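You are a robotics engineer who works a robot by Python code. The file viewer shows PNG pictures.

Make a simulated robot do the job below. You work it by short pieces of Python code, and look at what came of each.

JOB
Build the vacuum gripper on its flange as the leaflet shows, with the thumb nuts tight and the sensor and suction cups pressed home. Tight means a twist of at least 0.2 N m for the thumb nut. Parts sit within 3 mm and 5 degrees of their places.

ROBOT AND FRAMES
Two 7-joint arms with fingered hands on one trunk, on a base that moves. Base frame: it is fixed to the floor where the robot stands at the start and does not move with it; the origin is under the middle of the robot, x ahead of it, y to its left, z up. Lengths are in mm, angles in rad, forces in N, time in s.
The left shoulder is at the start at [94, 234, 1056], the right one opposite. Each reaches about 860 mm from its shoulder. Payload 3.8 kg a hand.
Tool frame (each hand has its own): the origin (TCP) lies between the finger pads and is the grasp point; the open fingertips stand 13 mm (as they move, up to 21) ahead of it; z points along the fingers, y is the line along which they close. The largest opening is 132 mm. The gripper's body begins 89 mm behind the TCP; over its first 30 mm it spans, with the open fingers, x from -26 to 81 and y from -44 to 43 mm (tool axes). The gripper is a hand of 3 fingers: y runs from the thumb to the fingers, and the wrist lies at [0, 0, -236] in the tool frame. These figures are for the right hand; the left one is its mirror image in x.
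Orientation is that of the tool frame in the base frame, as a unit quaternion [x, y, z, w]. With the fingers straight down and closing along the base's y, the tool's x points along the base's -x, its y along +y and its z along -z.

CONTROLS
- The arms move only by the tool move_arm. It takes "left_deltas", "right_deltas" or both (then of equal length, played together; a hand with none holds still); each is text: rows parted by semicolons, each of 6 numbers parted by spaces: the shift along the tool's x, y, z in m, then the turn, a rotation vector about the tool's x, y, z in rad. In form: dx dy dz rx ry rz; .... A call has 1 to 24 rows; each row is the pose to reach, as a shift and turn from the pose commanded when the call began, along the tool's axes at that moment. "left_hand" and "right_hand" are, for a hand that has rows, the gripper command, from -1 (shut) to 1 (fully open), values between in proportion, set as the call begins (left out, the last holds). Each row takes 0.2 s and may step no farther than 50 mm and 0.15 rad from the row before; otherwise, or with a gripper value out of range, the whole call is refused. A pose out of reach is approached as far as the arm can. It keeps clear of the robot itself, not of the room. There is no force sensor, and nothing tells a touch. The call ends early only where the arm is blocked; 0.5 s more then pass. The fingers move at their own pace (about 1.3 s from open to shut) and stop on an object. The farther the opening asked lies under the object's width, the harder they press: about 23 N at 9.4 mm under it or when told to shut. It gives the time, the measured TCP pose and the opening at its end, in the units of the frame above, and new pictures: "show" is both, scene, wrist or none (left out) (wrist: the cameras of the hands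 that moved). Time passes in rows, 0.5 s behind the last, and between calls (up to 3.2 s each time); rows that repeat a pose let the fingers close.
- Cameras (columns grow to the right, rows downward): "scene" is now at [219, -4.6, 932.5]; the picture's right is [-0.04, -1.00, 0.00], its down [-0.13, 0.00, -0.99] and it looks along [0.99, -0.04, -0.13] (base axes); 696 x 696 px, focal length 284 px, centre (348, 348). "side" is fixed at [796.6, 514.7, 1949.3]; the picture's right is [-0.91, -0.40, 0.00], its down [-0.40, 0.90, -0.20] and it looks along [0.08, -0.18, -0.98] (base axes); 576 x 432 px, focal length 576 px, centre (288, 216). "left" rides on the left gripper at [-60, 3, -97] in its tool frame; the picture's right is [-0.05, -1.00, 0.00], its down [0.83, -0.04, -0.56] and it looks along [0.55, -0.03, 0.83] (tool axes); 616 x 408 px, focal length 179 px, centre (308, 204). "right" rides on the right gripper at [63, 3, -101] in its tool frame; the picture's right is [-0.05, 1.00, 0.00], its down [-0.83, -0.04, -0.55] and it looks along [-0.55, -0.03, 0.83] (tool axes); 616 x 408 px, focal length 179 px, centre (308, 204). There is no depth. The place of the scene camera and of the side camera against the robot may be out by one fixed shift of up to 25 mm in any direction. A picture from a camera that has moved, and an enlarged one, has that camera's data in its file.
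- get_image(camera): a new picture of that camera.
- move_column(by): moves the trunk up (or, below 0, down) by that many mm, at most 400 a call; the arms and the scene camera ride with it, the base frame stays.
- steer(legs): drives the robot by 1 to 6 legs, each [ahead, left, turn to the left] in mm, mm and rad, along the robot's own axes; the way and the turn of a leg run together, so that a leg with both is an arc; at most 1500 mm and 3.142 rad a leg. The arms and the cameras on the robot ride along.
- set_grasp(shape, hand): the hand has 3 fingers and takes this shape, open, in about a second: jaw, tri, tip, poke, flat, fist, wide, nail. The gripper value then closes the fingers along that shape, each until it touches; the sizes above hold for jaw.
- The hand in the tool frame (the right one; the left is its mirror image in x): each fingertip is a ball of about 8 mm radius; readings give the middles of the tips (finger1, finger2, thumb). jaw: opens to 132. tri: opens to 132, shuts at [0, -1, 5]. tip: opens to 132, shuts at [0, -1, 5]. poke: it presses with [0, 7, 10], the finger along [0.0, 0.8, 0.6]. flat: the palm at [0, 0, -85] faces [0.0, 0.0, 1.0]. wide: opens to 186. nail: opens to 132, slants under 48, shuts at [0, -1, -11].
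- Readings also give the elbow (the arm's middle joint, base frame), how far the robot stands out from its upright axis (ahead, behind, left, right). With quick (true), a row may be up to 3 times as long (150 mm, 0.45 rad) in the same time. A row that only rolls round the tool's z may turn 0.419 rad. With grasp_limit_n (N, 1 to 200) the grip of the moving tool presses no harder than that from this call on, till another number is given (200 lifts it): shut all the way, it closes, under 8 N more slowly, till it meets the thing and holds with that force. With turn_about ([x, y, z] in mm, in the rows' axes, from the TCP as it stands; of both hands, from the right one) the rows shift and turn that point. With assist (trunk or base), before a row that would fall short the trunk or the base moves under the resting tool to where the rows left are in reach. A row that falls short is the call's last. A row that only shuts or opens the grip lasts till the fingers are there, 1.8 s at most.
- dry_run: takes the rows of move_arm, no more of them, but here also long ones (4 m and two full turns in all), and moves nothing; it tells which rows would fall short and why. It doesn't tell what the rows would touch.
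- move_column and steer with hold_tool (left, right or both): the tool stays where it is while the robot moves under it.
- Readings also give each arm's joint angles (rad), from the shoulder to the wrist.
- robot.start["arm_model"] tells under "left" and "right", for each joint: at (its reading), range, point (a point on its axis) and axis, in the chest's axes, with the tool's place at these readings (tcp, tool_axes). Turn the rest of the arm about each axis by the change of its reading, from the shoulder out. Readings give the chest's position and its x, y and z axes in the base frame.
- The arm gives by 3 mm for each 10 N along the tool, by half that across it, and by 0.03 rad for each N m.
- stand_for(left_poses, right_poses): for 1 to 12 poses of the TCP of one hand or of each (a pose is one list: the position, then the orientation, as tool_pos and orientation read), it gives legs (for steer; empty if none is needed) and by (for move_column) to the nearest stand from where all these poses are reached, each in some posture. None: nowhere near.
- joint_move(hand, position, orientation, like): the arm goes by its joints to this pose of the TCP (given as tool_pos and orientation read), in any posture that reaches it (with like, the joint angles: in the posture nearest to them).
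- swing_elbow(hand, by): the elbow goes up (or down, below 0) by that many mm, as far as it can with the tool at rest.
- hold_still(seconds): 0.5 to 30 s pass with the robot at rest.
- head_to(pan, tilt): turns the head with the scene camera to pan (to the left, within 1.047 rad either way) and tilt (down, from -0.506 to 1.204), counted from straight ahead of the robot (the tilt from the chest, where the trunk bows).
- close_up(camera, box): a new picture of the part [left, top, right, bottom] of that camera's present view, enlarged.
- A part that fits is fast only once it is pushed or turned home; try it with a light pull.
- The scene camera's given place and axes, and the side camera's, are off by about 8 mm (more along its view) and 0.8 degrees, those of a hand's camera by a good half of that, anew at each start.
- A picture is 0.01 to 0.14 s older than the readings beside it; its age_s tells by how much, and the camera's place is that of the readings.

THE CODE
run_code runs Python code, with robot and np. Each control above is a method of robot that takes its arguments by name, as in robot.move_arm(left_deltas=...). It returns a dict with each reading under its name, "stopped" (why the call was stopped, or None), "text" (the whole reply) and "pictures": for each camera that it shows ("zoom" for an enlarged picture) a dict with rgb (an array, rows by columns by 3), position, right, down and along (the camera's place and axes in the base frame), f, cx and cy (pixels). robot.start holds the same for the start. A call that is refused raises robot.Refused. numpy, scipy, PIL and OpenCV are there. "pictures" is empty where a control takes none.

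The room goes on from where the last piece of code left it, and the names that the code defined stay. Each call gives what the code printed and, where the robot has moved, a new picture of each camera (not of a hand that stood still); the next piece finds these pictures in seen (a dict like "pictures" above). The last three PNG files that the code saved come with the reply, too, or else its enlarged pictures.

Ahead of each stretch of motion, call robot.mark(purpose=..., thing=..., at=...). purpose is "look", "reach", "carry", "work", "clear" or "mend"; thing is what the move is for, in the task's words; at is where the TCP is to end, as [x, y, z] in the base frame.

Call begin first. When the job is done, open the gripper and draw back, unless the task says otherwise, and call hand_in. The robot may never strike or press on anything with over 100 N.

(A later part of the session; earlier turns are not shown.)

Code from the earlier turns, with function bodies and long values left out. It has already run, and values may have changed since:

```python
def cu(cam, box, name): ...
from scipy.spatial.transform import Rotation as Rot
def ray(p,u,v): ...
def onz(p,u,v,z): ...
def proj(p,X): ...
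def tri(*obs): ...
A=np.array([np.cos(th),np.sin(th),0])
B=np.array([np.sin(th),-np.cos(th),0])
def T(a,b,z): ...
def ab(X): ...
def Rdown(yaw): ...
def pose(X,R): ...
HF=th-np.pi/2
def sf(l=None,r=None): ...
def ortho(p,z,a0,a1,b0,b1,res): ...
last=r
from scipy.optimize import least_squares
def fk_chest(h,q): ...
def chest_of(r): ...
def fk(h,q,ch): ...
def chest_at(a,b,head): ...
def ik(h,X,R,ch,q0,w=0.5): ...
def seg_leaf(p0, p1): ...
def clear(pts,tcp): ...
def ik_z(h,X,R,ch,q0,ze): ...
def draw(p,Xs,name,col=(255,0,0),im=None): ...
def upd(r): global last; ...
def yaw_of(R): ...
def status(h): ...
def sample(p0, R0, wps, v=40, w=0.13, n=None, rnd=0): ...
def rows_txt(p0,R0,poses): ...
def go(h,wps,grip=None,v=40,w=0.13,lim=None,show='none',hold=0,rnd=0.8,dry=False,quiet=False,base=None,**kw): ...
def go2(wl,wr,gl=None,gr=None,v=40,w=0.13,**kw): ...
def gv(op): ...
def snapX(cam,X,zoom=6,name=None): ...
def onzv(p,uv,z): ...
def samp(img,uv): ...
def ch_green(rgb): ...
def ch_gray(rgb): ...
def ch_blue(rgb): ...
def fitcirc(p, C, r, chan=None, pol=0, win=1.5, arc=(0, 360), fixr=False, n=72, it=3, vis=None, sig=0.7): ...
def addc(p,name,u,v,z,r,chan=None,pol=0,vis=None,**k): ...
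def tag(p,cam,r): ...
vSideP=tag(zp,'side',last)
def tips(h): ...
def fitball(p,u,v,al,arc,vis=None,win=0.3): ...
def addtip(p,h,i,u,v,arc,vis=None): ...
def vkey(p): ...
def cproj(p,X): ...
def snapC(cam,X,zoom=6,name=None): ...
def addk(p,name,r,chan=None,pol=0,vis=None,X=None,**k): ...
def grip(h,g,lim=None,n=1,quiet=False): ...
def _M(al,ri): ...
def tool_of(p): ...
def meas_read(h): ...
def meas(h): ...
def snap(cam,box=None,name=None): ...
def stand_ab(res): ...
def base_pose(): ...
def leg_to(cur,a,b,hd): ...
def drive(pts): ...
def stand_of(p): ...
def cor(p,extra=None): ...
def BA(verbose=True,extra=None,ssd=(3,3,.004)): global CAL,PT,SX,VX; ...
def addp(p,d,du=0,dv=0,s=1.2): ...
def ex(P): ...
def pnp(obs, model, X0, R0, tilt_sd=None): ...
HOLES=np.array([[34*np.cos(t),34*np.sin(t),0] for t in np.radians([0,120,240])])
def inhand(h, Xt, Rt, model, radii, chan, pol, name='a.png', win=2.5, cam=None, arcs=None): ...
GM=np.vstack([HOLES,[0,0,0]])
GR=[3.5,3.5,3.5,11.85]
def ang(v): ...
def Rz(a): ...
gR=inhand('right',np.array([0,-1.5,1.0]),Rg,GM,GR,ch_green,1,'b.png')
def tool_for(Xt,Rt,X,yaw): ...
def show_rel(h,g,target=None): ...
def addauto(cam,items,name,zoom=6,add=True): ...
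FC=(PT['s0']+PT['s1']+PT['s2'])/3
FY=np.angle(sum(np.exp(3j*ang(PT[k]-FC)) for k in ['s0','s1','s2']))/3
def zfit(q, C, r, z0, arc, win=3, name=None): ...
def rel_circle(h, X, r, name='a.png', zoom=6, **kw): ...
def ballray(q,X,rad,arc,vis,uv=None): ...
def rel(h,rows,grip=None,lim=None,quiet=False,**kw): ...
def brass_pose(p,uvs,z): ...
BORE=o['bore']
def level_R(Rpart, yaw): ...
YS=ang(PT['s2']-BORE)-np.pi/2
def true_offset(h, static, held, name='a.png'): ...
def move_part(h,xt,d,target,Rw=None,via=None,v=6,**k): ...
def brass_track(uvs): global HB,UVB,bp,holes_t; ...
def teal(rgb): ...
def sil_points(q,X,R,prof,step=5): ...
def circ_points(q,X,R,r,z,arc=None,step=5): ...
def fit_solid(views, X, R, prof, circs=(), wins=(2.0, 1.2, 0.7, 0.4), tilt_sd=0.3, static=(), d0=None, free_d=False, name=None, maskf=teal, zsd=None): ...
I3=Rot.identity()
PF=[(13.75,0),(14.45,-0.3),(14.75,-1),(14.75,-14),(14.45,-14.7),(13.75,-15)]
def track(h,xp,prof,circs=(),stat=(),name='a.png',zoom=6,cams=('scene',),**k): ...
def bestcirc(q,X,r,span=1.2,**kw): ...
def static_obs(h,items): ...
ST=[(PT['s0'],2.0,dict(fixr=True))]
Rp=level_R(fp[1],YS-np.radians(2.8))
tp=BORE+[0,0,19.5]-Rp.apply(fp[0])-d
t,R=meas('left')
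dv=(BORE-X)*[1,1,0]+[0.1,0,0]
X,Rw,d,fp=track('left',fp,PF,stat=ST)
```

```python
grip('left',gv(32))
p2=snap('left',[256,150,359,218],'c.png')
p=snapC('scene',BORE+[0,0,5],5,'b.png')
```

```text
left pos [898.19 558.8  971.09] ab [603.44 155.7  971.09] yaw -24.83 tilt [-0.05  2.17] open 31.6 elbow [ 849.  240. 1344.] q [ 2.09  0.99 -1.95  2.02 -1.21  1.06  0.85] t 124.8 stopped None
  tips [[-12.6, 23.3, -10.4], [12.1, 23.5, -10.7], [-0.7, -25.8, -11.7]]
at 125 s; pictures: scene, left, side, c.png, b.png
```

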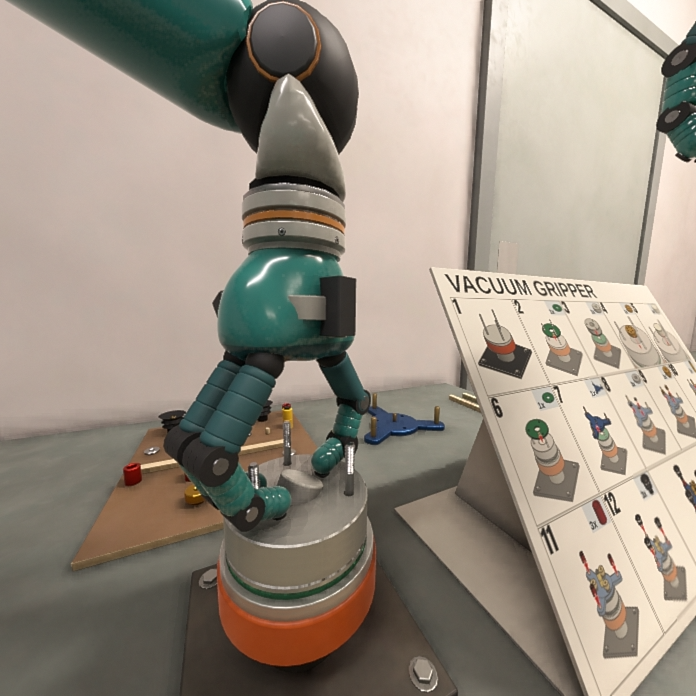

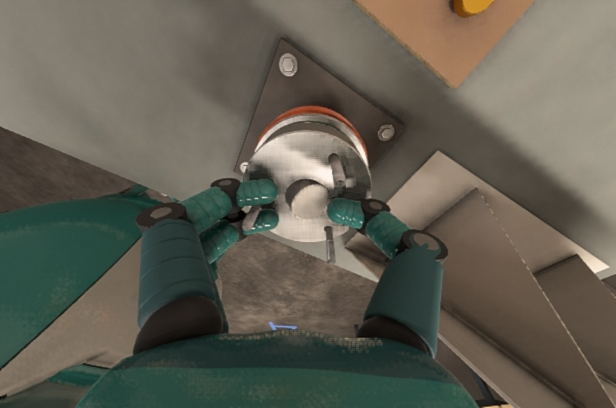

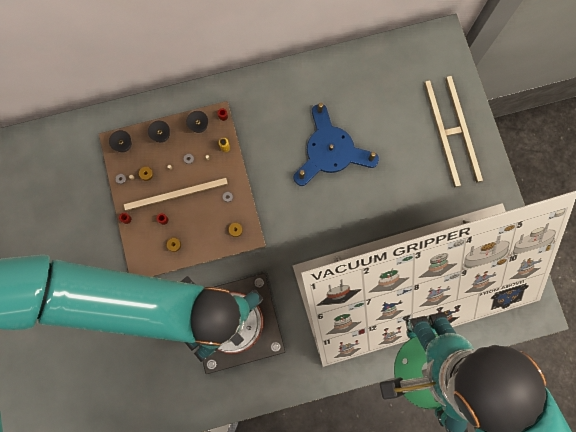

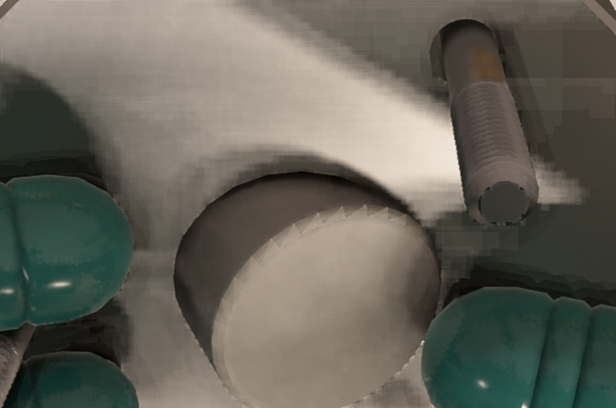

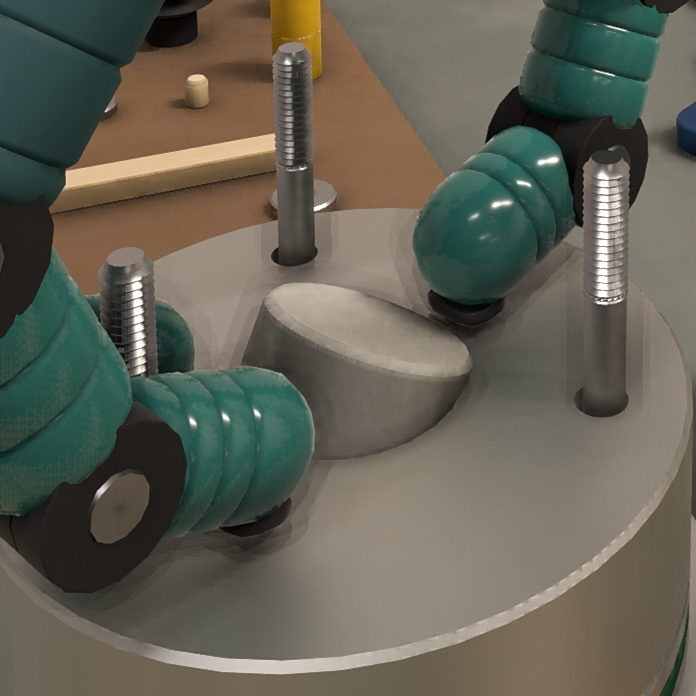

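```python
vT=cor(snapC('side',BORE,6));qs=cor(p);ql=cor(snapC('left',BORE+[0,0,5],6))
# rough start from the top face's outline in the head view
from scipy.optimize import minimize
edge=[(266,300),(285,284),(330,287),(400,309),(450,336),(471,365),(450,378),(400,375),(330,355),(285,330)]
def top_res(x):
    R_=Rot.from_rotvec([x[3],x[4],0]);n=R_.apply([0,0,1]);out=[]
    for u,v in edge:
        o,dr=ray(qs,u,v);P_=o+dr*((x[:3]-o)@n)/(dr@n);out.append(np.linalg.norm(P_-x[:3])-14.5)
    return np.r_[out,(x[:2]-BORE[:2])*0.05]
ax=np.cross([0,0,1],-A)*0.5
so=least_squares(top_res,np.r_[BORE+[0,0,7],ax[:2]]);X0=so.x[:3];R0=Rot.from_rotvec([so.x[3],so.x[4],0]);print(ab(X0)-ab(BORE),R0.apply([0,0,1]))
def fit_top(views,X0,R0,name,free_d=True):
    return fit_solid(views,X0,R0,None,circs=[(14.3,-0.2)],free_d=free_d,static=static_obs('left',ST) if free_d else (),tilt_sd=10,name=name)
X,Rw,d=fit_solid([ql,qs],X0,R0,PF,free_d=True,static=static_obs('left',ST),tilt_sd=10,name='a.png',wins=(2,2,1.2,.7,.4))
n=Rw.apply([0,0,1]);print(ab(X)-ab(BORE),'tilt',np.degrees(np.arccos(n[2])),'toward ab angle',np.degrees(np.arctan2(n@B,n@A)))
```

```text
[-2.58 -0.16  6.85] [-0.23 -0.37  0.9 ]
  static [ 1.39 -0.02] 0.03
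solid ab [598.85 160.1  976.56] tilt [-12.65 -22.14] d [ 1.68 -0.1   0.63] n [160, 82] med 0.061 in 0.77
[-3.49  1.21  6.61] tilt 26.425188386451854 toward ab angle 158.24193916259244
at 125 s; pictures: a.png
```

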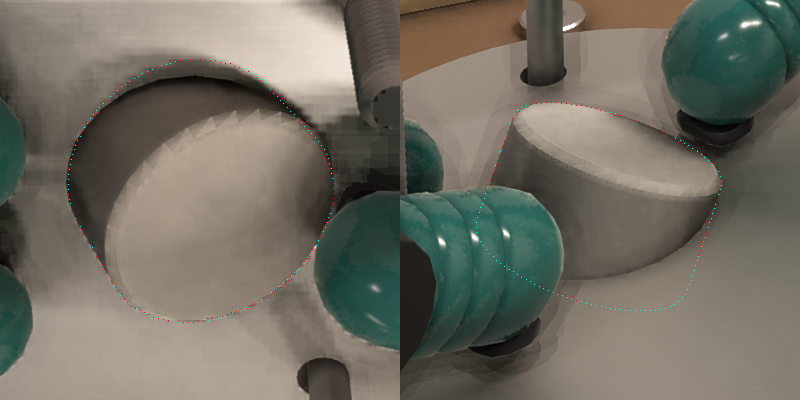

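```python
def fit_tipped(X0,R0,name='a.png'):
    global sil_points
    qs=cor(snapC('scene',BORE+[0,0,5],6));ql=cor(snapC('left',BORE+[0,0,5],6))
    orig=sil_points
    def sp(q,X,R,prof,step=5):
        M,N=orig(q,X,R,prof,step);k=(X+R.apply(M))[:,2]>BORE[2]+2.0;return M[k],N[k]
    sil_points=sp
    try: return fit_solid([ql,qs],X0,R0,PF,free_d=True,static=static_obs('left',ST),tilt_sd=10,name=name,wins=(2,1.5,1.0,.7,.4))
    finally: sil_points=orig
X,Rw,d=fit_tipped(X0,R0)
n=Rw.apply([0,0,1]);print(ab(X)-ab(BORE),'tilt',np.degrees(np.arccos(n[2])),'toward ab angle',np.degrees(np.arctan2(n@B,n@A)))
t,R=meas('left');print('bore in tool',R.inv().apply(BORE-t-d),'tcp z',t[2]+d[2])
for s in [0,6,8,10,12]:
    out=[]
    for tip in [(-12,23.4,-10.6),(12,23.4,-10.6)]:
        c=Rw.inv().apply(t+d+R.apply(np.array(tip)-[0,s,0])-X);out.append((round(np.hypot(*c[:2])-14.75-7.9,1),round(c[2],1)))
    print(s,out)
```

```text
static [ 1.39 -0.03] 0.03
solid ab [598.69 160.77 976.19] tilt [-12.66 -22.34] d [ 0.59  0.04 -1.46] n [55, 48] med 0.025 in 0.92
[-3.65  1.88  6.24] tilt 26.625455686823063 toward ab angle 158.0296014329174
bore in tool [-1.83 -2.69 -0.44] tcp z 969.6329140669228
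0 [(np.float64(7.8), np.float64(-9.6)), (np.float64(9.5), np.float64(-8.3))]
6 [(np.float64(2.7), np.float64(-7.1)), (np.float64(4.6), np.float64(-5.8))]
8 [(np.float64(1.1), np.float64(-6.2)), (np.float64(3.1), np.float64(-5.0))]
10 [(np.float64(-0.5), np.float64(-5.4)), (np.float64(1.6), np.float64(-4.2))]
12 [(np.float64(-2.1), np.float64(-4.6)), (np.float64(0.1), np.float64(-3.3))]
at 125 s; pictures: a.png
```

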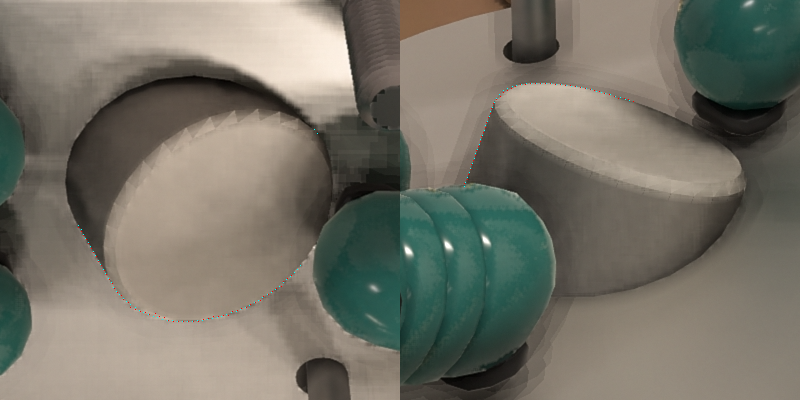

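```python
robot.mark(purpose="mend",thing="white filter",at=list(t+R.apply([0,-12,0])))
dirn=R.apply([-0.06,-1,0]);dirn[2]=0
go('left',[(t+dirn*7,R),(t+dirn*10,R),(t+dirn*12.5,R)],v=3,rnd=0)
print(last['left_fingertips'])
p2=snap('left',[236,160,339,228],'c.png')
p=snapC('scene',BORE+[0,0,5],5,'b.png')
```

```text
left pos [892.93 546.44 971.55] ab [591.64 162.1  971.55] yaw -24.78 tilt [-0.02  2.16] open 32.8 elbow [ 845.  239. 1338.] q [ 2.08  0.97 -1.94  1.97 -1.19  1.08  0.82] t 126.4 stopped None
  err [-0.96 -0.98  0.48] [-0.13  0.02  0.08]
[[-11.7, 25.7, -10.2], [11.7, 24.5, -9.8], [-0.7, -25.8, -11.7]]
at 127 s; pictures: scene, left, side, c.png, b.png
```

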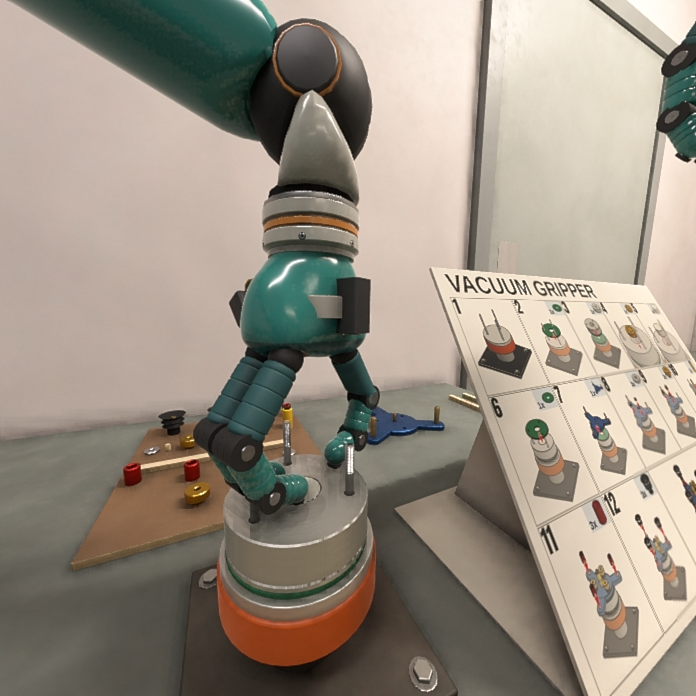

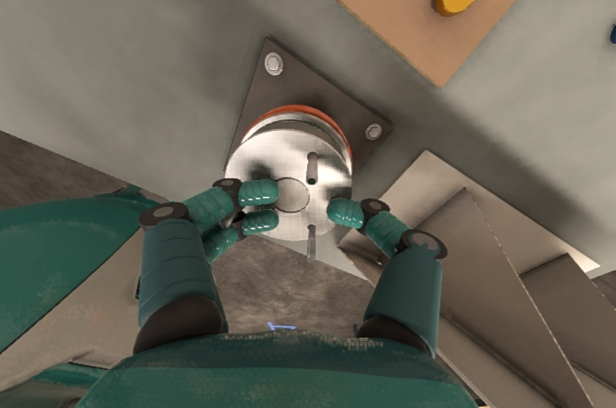

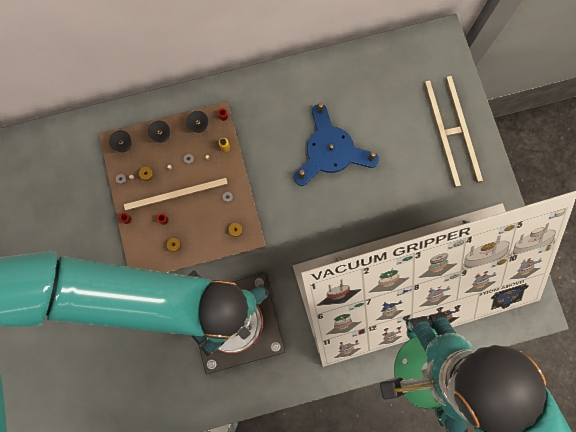

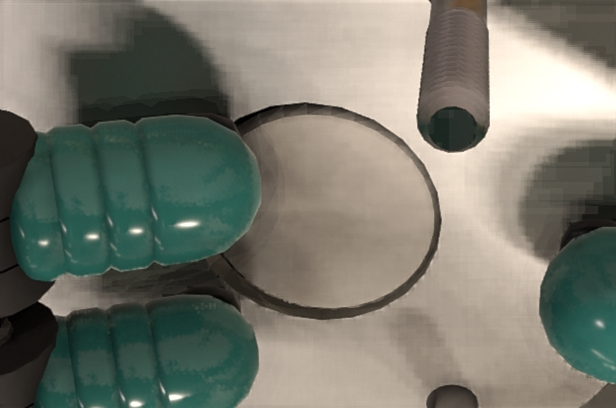

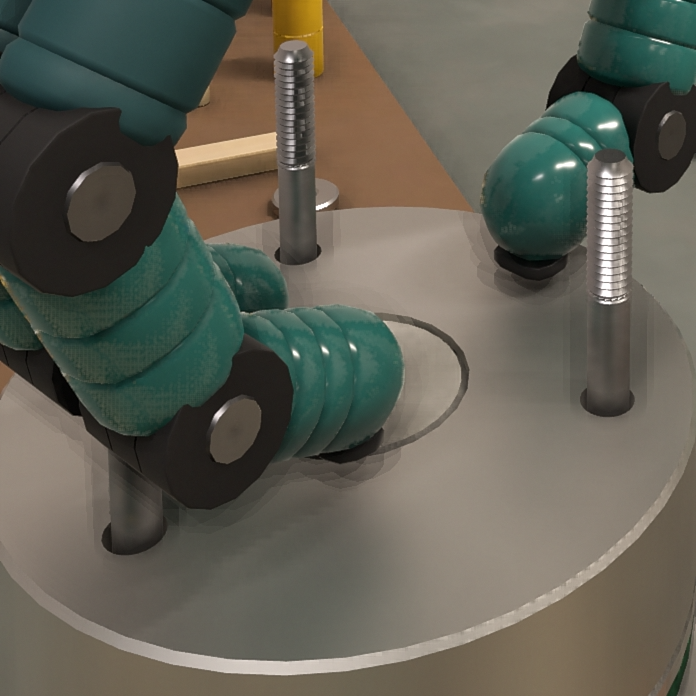

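```python
robot.mark(purpose="clear",thing="white filter",at=list(T(780,320,1060)))
t,R=meas('left')
go('left',[(t-dirn*12+[0,0,3],R),(t-dirn*14+[0,0,44],R)],v=12,rnd=0.4,quiet=True)
go('left',[(T(660,200,1060),Rdown(np.radians(-35))),(T(780,320,1060),Rdown(np.radians(-57.5)))])
X,Rw,d=fit_solid([cor(snapC('scene',BORE,6)),cor(snapC('side',BORE,6))],BORE-[0,0,1.4],I3,None,circs=[(14.0,0,'far')],name='a.png',wins=(1,.6,.4),tilt_sd=1)
p=snapC('scene',BORE,6,'b.png')
def pol(r,deg,z): return np.r_[(FC+r*(A*np.cos(np.radians(deg))+B*np.sin(np.radians(deg))))[:2],z]
need={k:np.r_[PT[k][:2],z] for k,z in [('sp1',890),('cup3',885),('cup2',885),('sensor',900),('w1',868),('w2',868),('sp2',890),('n2',885)]}
need.update({'st%d'%g:pol(34,g,1000) for g in (90,210,330)});need.update({'po%d'%g:pol(80,g,1015) for g in (30,150,270)});need['plate']=np.r_[PT['p0'][:2],873]
q0=np.array(last['left_joint angles'])
def reach(ch,X):
    # signed margin: distance shoulder-wrist against its limits
    q,e,pts=ik_z('left',X,Rdown(HF),ch,q0,1300);D=np.linalg.norm(pts[5]-pts[1]);return e,D
for a,b,hd in [(690,-120,-90),(715,-135,-95),(740,-140,-100),(700,-140,-100),(620,-135,-95)]:
    ch=chest_at(a,b,np.radians(hd));print((a,b,hd),{k:tuple(int(round(x)) for x in reach(ch,X)) for k,X in need.items()})
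```

```text
left pos [1141.67  540.7  1060.88] ab [ 782.73  321.44 1060.88] yaw -57.41 tilt [0.14 0.53] open 31.4 elbow [1061.  220. 1323.] q [ 2.08  1.65 -1.87  1.93 -1.22  1.45 -0.36] t 130.7 stopped None
  err [3.03 0.57 0.88] [ 0.53 -0.14  0.09]
solid ab [601.56 159.1  969.22] tilt [0.14 0.85] d [0. 0. 0.] n [65, 29] med 0.024 in 0.87
(690, -120, -90) {'sp1': (0, 606), 'cup3': (0, 573), 'cup2': (0, 542), 'sensor': (0, 546), 'w1': (0, 457), 'w2': (0, 510), 'sp2': (0, 375), 'n2': (0, 341), 'st90': (0, 293), 'st210': (0, 299), 'st330': (5, 257), 'po30': (6, 257), 'po150': (0, 359), 'po270': (0, 258), 'plate': (19, 623)}
(715, -135, -95) {'sp1': (0, 612), 'cup3': (0, 579), 'cup2': (0, 546), 'sensor': (0, 553), 'w1': (0, 461), 'w2': (0, 516), 'sp2': (0, 379), 'n2': (0, 348), 'st90': (0, 302), 'st210': (0, 309), 'st330': (2, 257), 'po30': (2, 257), 'po150': (0, 368), 'po270': (0, 268), 'plate': (26, 623)}
(740, -140, -100) {'sp1': (0, 610), 'cup3': (0, 577), 'cup2': (0, 543), 'sensor': (0, 552), 'w1': (0, 456), 'w2': (0, 514), 'sp2': (0, 375), 'n2': (0, 347), 'st90': (0, 307), 'st210': (0, 315), 'st330': (0, 259), 'po30': (1, 257), 'po150': (0, 373), 'po270': (0, 276), 'plate': (28, 623)}
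(700, -140, -100) {'sp1': (0, 590), 'cup3': (0, 558), 'cup2': (0, 529), 'sensor': (0, 529), 'w1': (0, 448), 'w2': (0, 495), 'sp2': (0, 367), 'n2': (0, 326), 'st90': (0, 272), 'st210': (0, 277), 'st330': (22, 257), 'po30': (22, 257), 'po150': (0, 337), 'po270': (11, 257), 'plate': (3, 623)}
(620, -135, -95) {'sp1': (0, 567), 'cup3': (0, 539), 'cup2': (0, 518), 'sensor': (0, 503), 'w1': (0, 448), 'w2': (0, 477), 'sp2': (0, 366), 'n2': (0, 309), 'st90': (20, 257), 'st210': (23, 257), 'st330': (63, 257), 'po30': (49, 257), 'po150': (0, 286), 'po270': (60, 257), 'plate': (0, 584)}
at 131 s; pictures: scene, left, side, a.png, b.png
```

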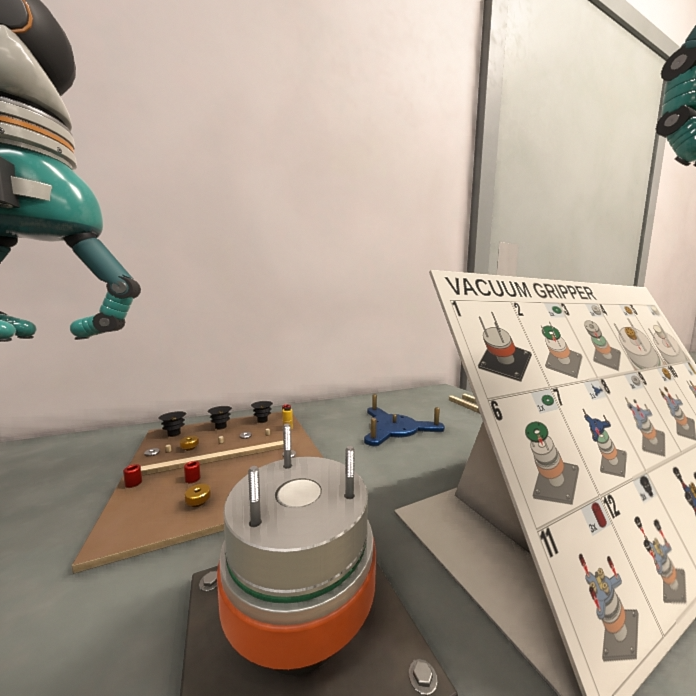

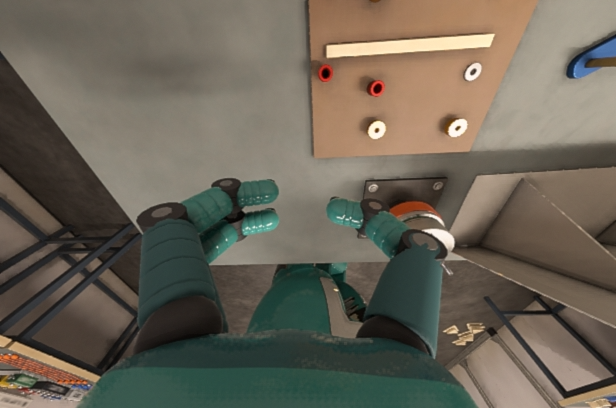

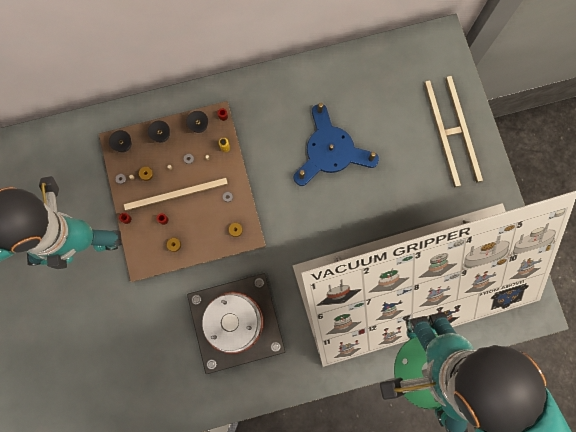

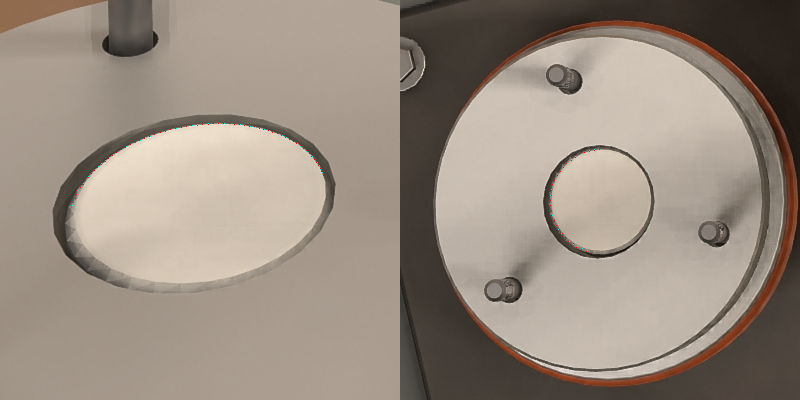

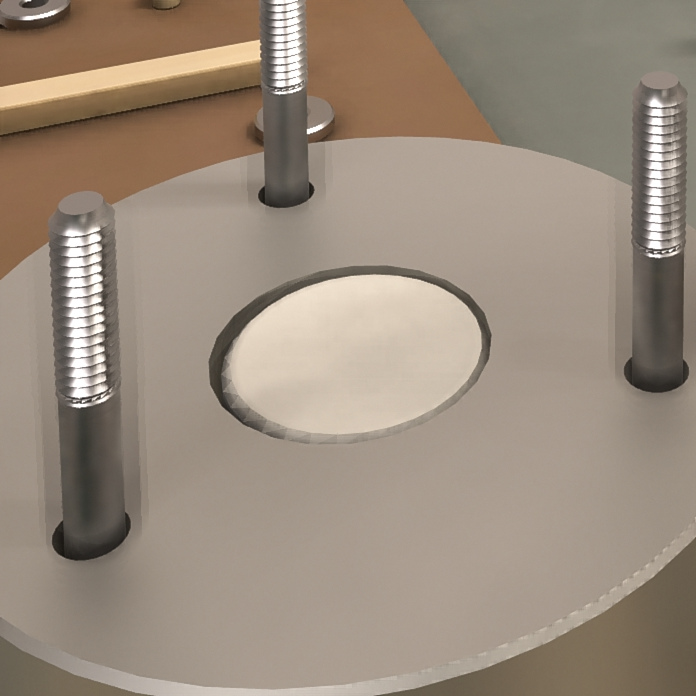

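```python
gR=inhand('right',*gR,GM,GR,ch_green,1,'b.png')
robot.mark(purpose="carry",thing="gasket (second)",at=[FC[0],FC[1],984])
tp,tR=tool_for(*gR,FC+[0,0,16],FY-np.radians(120))
t,R=meas('right');print(ab(t),np.degrees(yaw_of(tR)))
w=[(T(560,135,1185),Rdown(np.radians(-180))),(tp+[0,0,70],tR),(tp,tR)]
go('right',w,dry=True)
```

```text
in tool [ 2.07 -0.94 -1.58] tilt deg(base) [-0.94  1.06] yaw -116.60036722467095 res 0.04 [(3.55, 0.04), (3.65, 0.03), (3.53, 0.03), (11.9, 0.07)]
[ 349.93   30.91 1200.05] 160.92563318999268
12 every row is in reach
right fingertips at the last pose, as now bent (base frame): [[891.0, 505.0, 1012.0], [869.0, 514.0, 1012.0], [913.0, 605.0, 1016.0]]
at 131 s; pictures: scene, side
```

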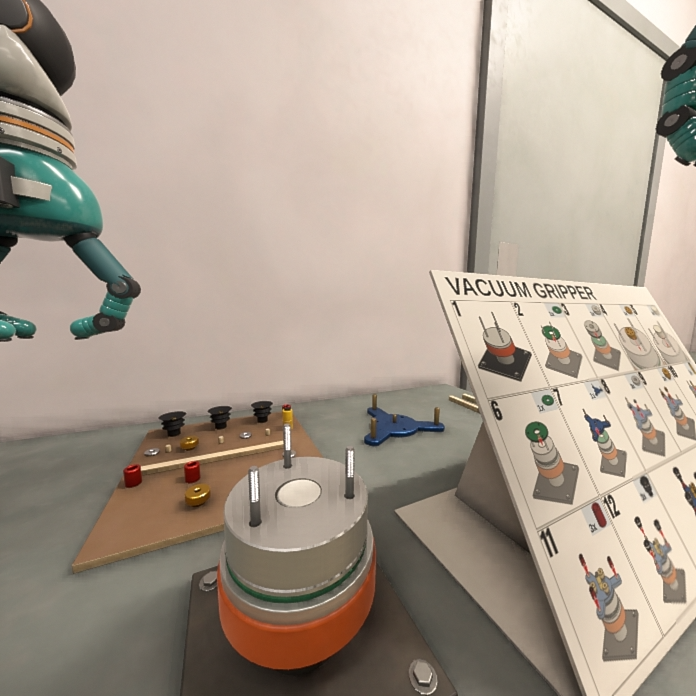

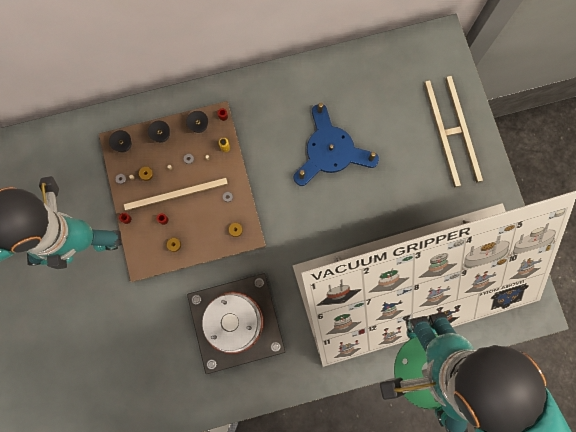

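```python
go('right',w,v=36)
g=inhand('right',*gR,GM,GR,ch_green,1,'a.png',cam='scene',win=3.5);show_rel('right',g)
```

```text
right pos [ 900.22  553.83 1018.84] ab [ 601.94  160.85 1018.84] yaw 160.99 tilt [0.37 1.47] open 81.7 elbow [ 437.  -81. 1316.] q [ 2.12  0.28 -1.62  1.36  2.07 -1.31  1.68] t 133.7 stopped None
  err [ 3.27 -0.88  1.19] [-0.   -0.06  0.06]
in tool [-0.44 -1.96 -1.86] tilt deg(base) [0.08 0.32] yaw -171.3167211195212 res 0.01 [(3.56, 0.02), (3.55, 0.03), (3.56, 0.03), (11.97, 0.05)]
 part-FC ab [ 1.52  0.06 17.51] dyaw 0.06 tilt [0.08 0.32]
at 134 s; pictures: scene, right, side
```

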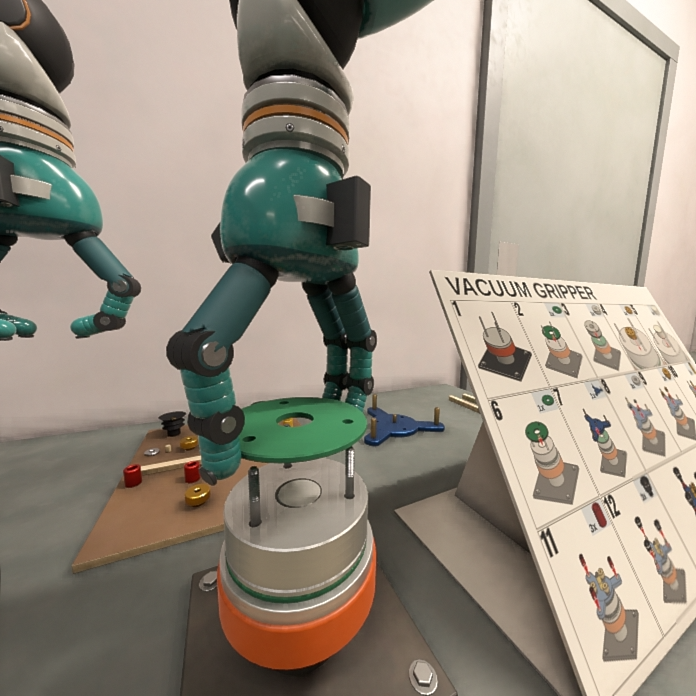

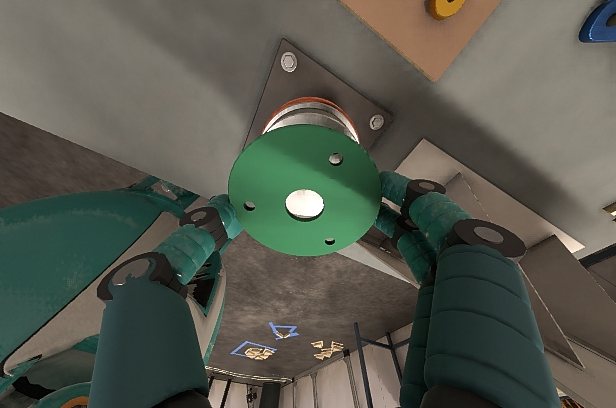

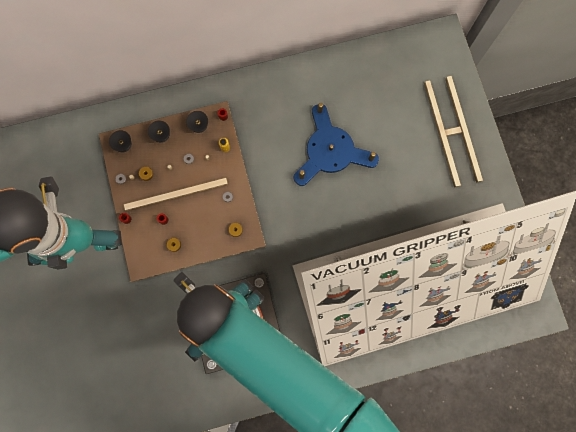

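```python
o=addauto('scene',[(k,PT[k],2.0,dict(win=0.7,fixr=True)) for k in ['s1','s2']],'b.png',add=False)
tp,tR=tool_for(*g,FC+[0,0,1.0],FY-np.radians(120))
go('right',[(tp+[0,0,8],tR),(tp,tR)],v=5,rnd=0)
g=inhand('right',*g,GM,GR,ch_green,1,'a.png',cam='scene');show_rel('right',g)
p=snapC('scene',FC,3,'b.png')
```

```text
scene s1 d(ab) [-0.07  0.05] r 2.00 e 0.02
scene s2 d(ab) [-0.06  0.05] r 2.00 e 0.04
right pos [ 896.32  553.55 1001.13] ab [ 598.71  158.65 1001.13] yaw 160.96 tilt [0.31 1.98] open 80.9 elbow [ 431.  -78. 1311.] q [ 2.08  0.28 -1.64  1.36  2.05 -1.29  1.68] t 135.1 stopped None
  err [-2.67  0.61 -1.19] [0.19 0.14 0.04]
in tool [ 1.34 -1.87 -1.8 ] tilt deg(base) [-0.02  0.33] yaw -171.37251979502432 res 0.01 [(3.55, 0.02), (3.55, 0.05), (3.56, 0.03), (11.97, 0.05)]
 part-FC ab [-0.83 -0.58 -0.26] dyaw 0.00 tilt [-0.02  0.33]
at 135 s; pictures: scene, right, side, b.png
```

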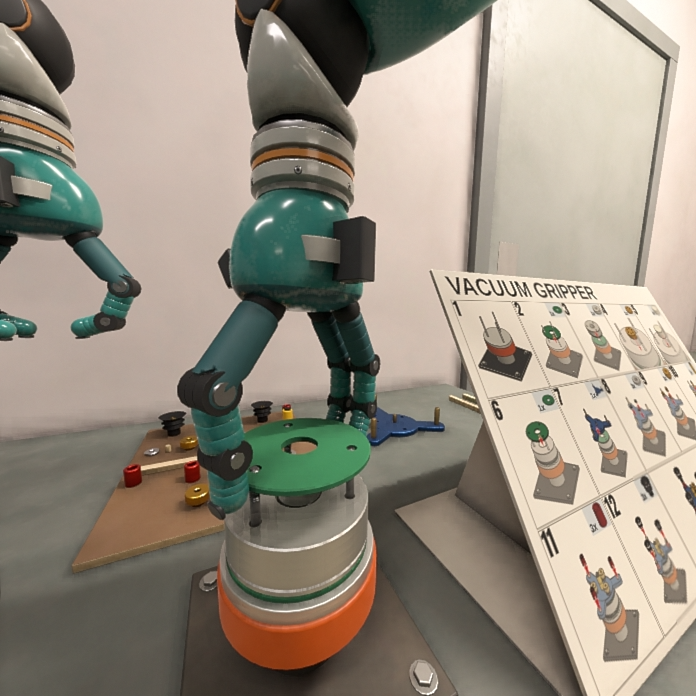

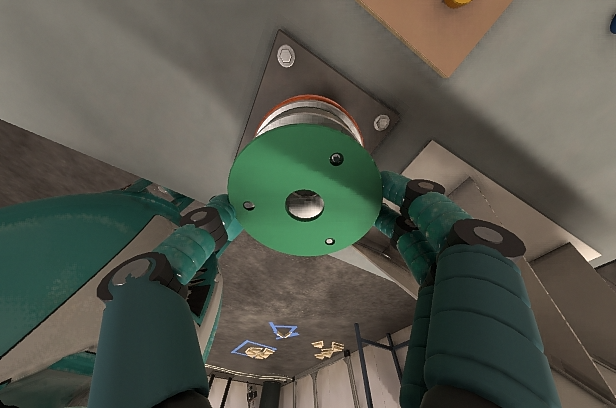

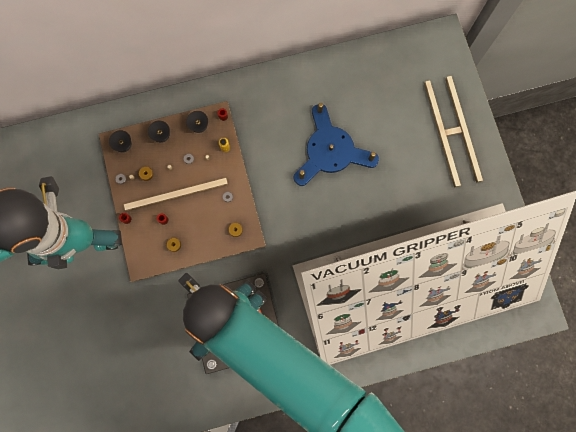

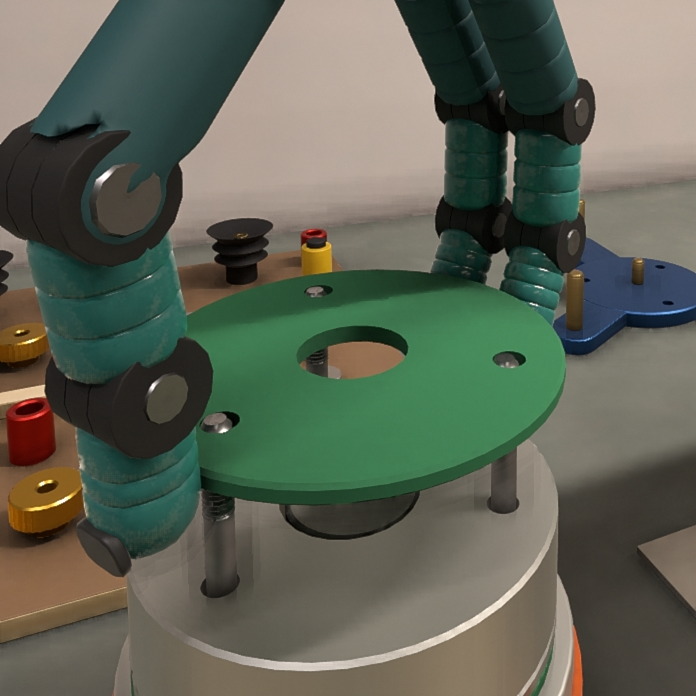

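```python
tp,tR=tool_for(*g,np.r_[FC[:2],983.5],FY-np.radians(120))
go('right',[(tp,tR)],v=7,rnd=0,quiet=True)
robot.mark(purpose="clear",thing="gasket (second)",at=list(T(400,-70,1180)))
grip('right',gv(100),quiet=True)
t,R=meas('right')
go('right',[(t+[0,0,70],R),(T(560,110,1150),Rdown(np.radians(-175))),(T(400,-90,1190),Rdown(np.radians(-140)))])
p=snapC('scene',FC-[0,0,30],3,'b.png')
g2s=pnp([(cor(p),*proj(cor(p),fitcirc(cor(p),X,r,ch_green,1,win=1.5,arc=arc)[0])) for X,r,arc in [(np.r_[FC[:2],974],11.9,(0,360))]],np.zeros((1,3)),np.r_[FC[:2],974],I3)
print(zfit(cor(p),FC,46,972,40,6))
```

```text
right pos [ 585.14  621.54 1190.02] ab [ 397.5   -88.27 1190.02] yaw -139.91 tilt [0.28 0.21] open 98.8 elbow [ 280. -359. 1359.] q [ 2.11  1.32 -1.3   2.01  2.19 -1.74  0.47] t 140.8 stopped None
  err [-0.88 -2.91  0.02] [ 0.21 -0.28  0.09]
[(np.float64(968.7), np.float64(20.06)), (np.float64(970.0), np.float64(20.08)), (np.float64(972.5), np.float64(10.78))]
at 141 s; pictures: scene, right, side, b.png
```

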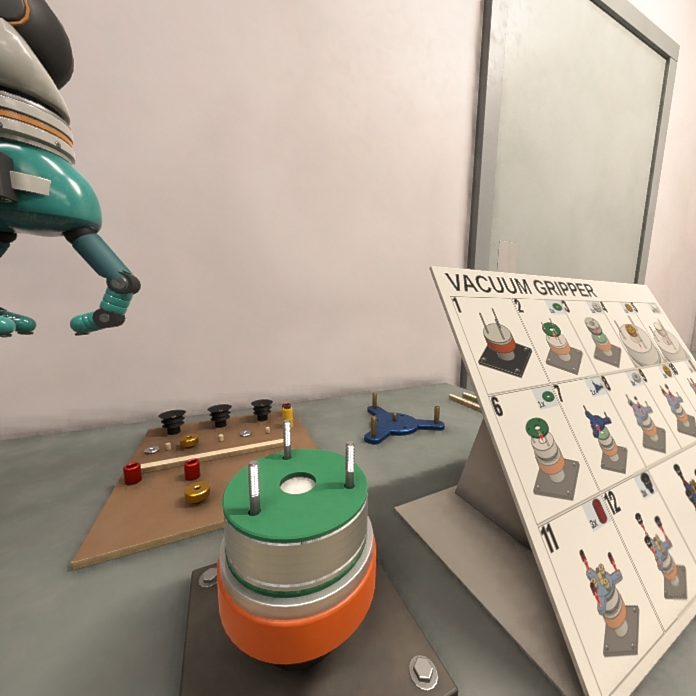

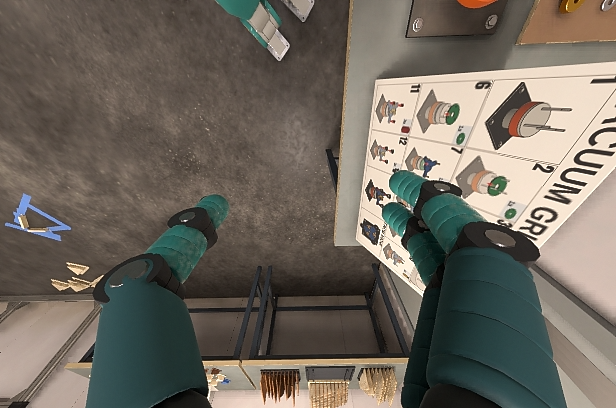

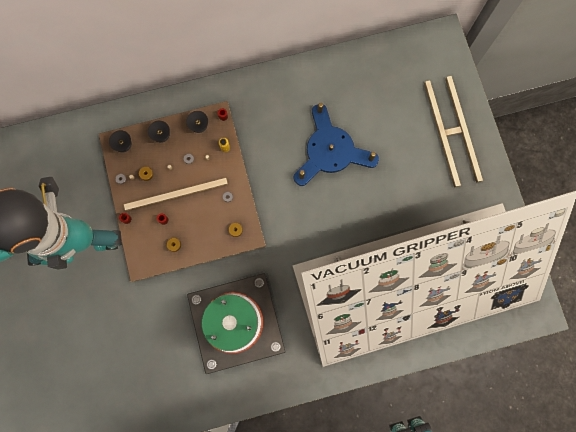

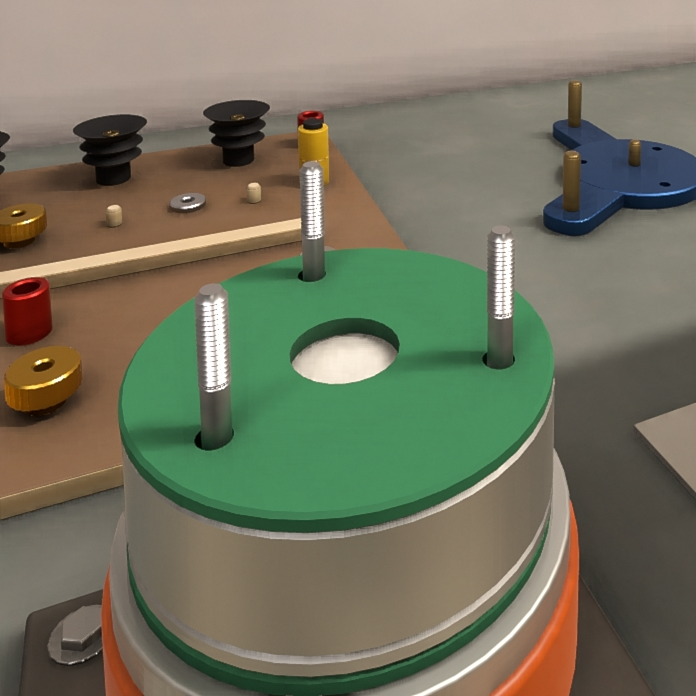

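```python
PC=(PT['pa']+PT['pb']+PT['pc'])/3
q=cor(vSideP);print('plate R',fitcirc(q,PC,46,ch_blue,-1,win=2,arc=(60,100,-60,-20,180,215))[1:],'arm',[np.linalg.norm(onz(q,*a_,870)-onz(q,*b_,870)) for a_,b_ in [((201,157),(265,142)),((163,291),(211,333))]])
robot.mark(purpose="reach",thing="blue plate",at=[PC[0],PC[1],874])
r=upd(robot.set_grasp(shape='jaw',hand='left'))
drive([(668,-142,-97)]);status('left');status('right')
Rpl=Rdown(HF-np.radians(54))
w=[(T(480,430,1010),Rpl),(np.r_[PC[:2],935],Rpl)]
go('left',w+[(np.r_[PC[:2],873],Rpl)],dry=True)
```

```text
plate R (np.float64(44.78186733047969), 0.058167214989005345) arm [np.float64(28.691445958044216), np.float64(27.71480196693904)]
base [ 670.83 -140.55] -97.17364205418761 None 143.5
left pos [1088.04  400.11 1060.34] ab [ 653.24  398.08 1060.34] yaw -61.48 tilt [ 0.07 -0.02] open 131.6 elbow [ 940.  321. 1323.] q [ 2.13  1.66 -1.91  1.94 -1.22  1.45 -0.35] t 143.5 stopped None
right pos [ 542.58  522.46 1190.54] ab [ 302.52  -37.23 1190.54] yaw -144.25 tilt [0.34 0.24] open 98.8 elbow [ 204. -313. 1360.] q [ 2.11  1.32 -1.3   2.01  2.19 -1.74  0.47] t 143.5 stopped None
13 every row is in reach
left fingertips at the last pose, as now bent (base frame): [[937.0, 148.0, 867.0], [943.0, 171.0, 868.0], [796.0, 200.0, 869.0]]
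at 144 s; pictures: scene, right, left, side
```

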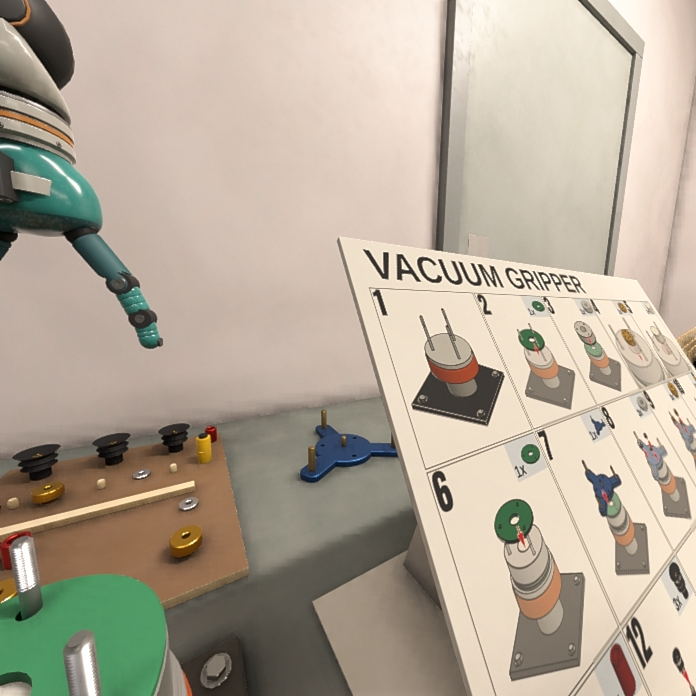

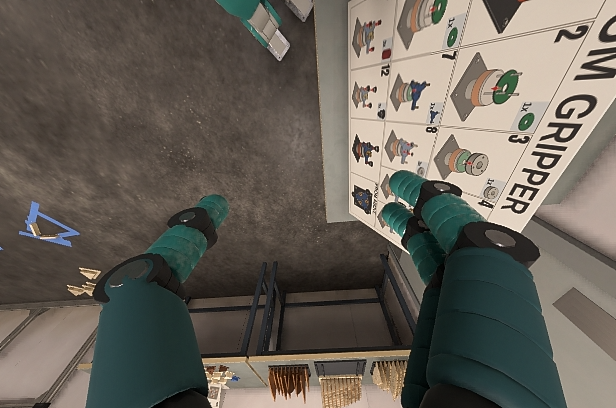

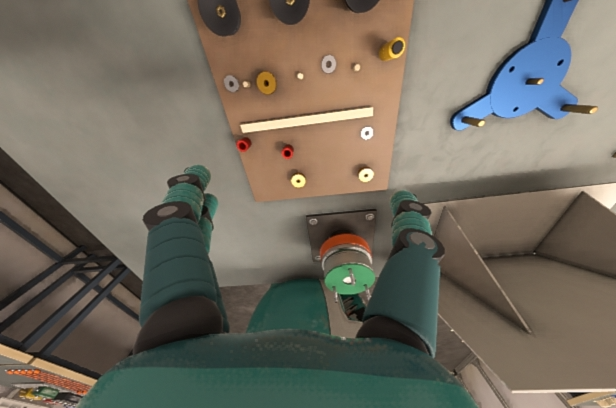

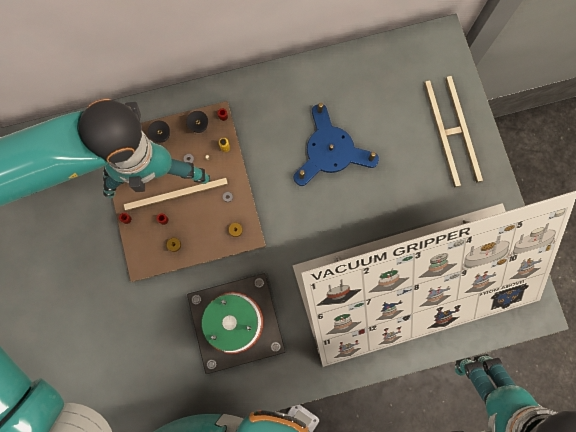

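```python
Rpl=Rdown(HF-np.radians(55))
go('left',[(T(480,430,1010),Rpl),(np.r_[PC[:2],945],Rpl),(np.r_[PC[:2],905],Rpl)],grip=gv(105))
t,R=meas('left');PY=ang(PT['pb']-PC)
pl=inhand('left',R.inv().apply(PC-t),R.inv()*Rz(PY),HOLES,[3.5]*3,ch_blue,1,'a.png')
p=snapC('left',PC,2,'b.png')
```

```text
left pos [868.06 177.19 904.57] ab [342.31 435.6  904.57] yaw -106.57 tilt [0.21 0.21] open 103.6 elbow [ 599.  287. 1192.] q [ 1.68  0.48 -1.74  0.53 -1.15  1.37 -1.4 ] t 146.3 stopped None
  err [-0.3  -1.36 -0.43] [ 0.21 -0.21 -0.07]
in tool [-0.35 -1.42 35.6 ] tilt deg(base) [-0.01  0.02] yaw 8.547015879980044 res 0.00 [(3.53, 0.02), (3.5, 0.02), (3.52, 0.02)]
at 146 s; pictures: scene, left, side, a.png, b.png
```

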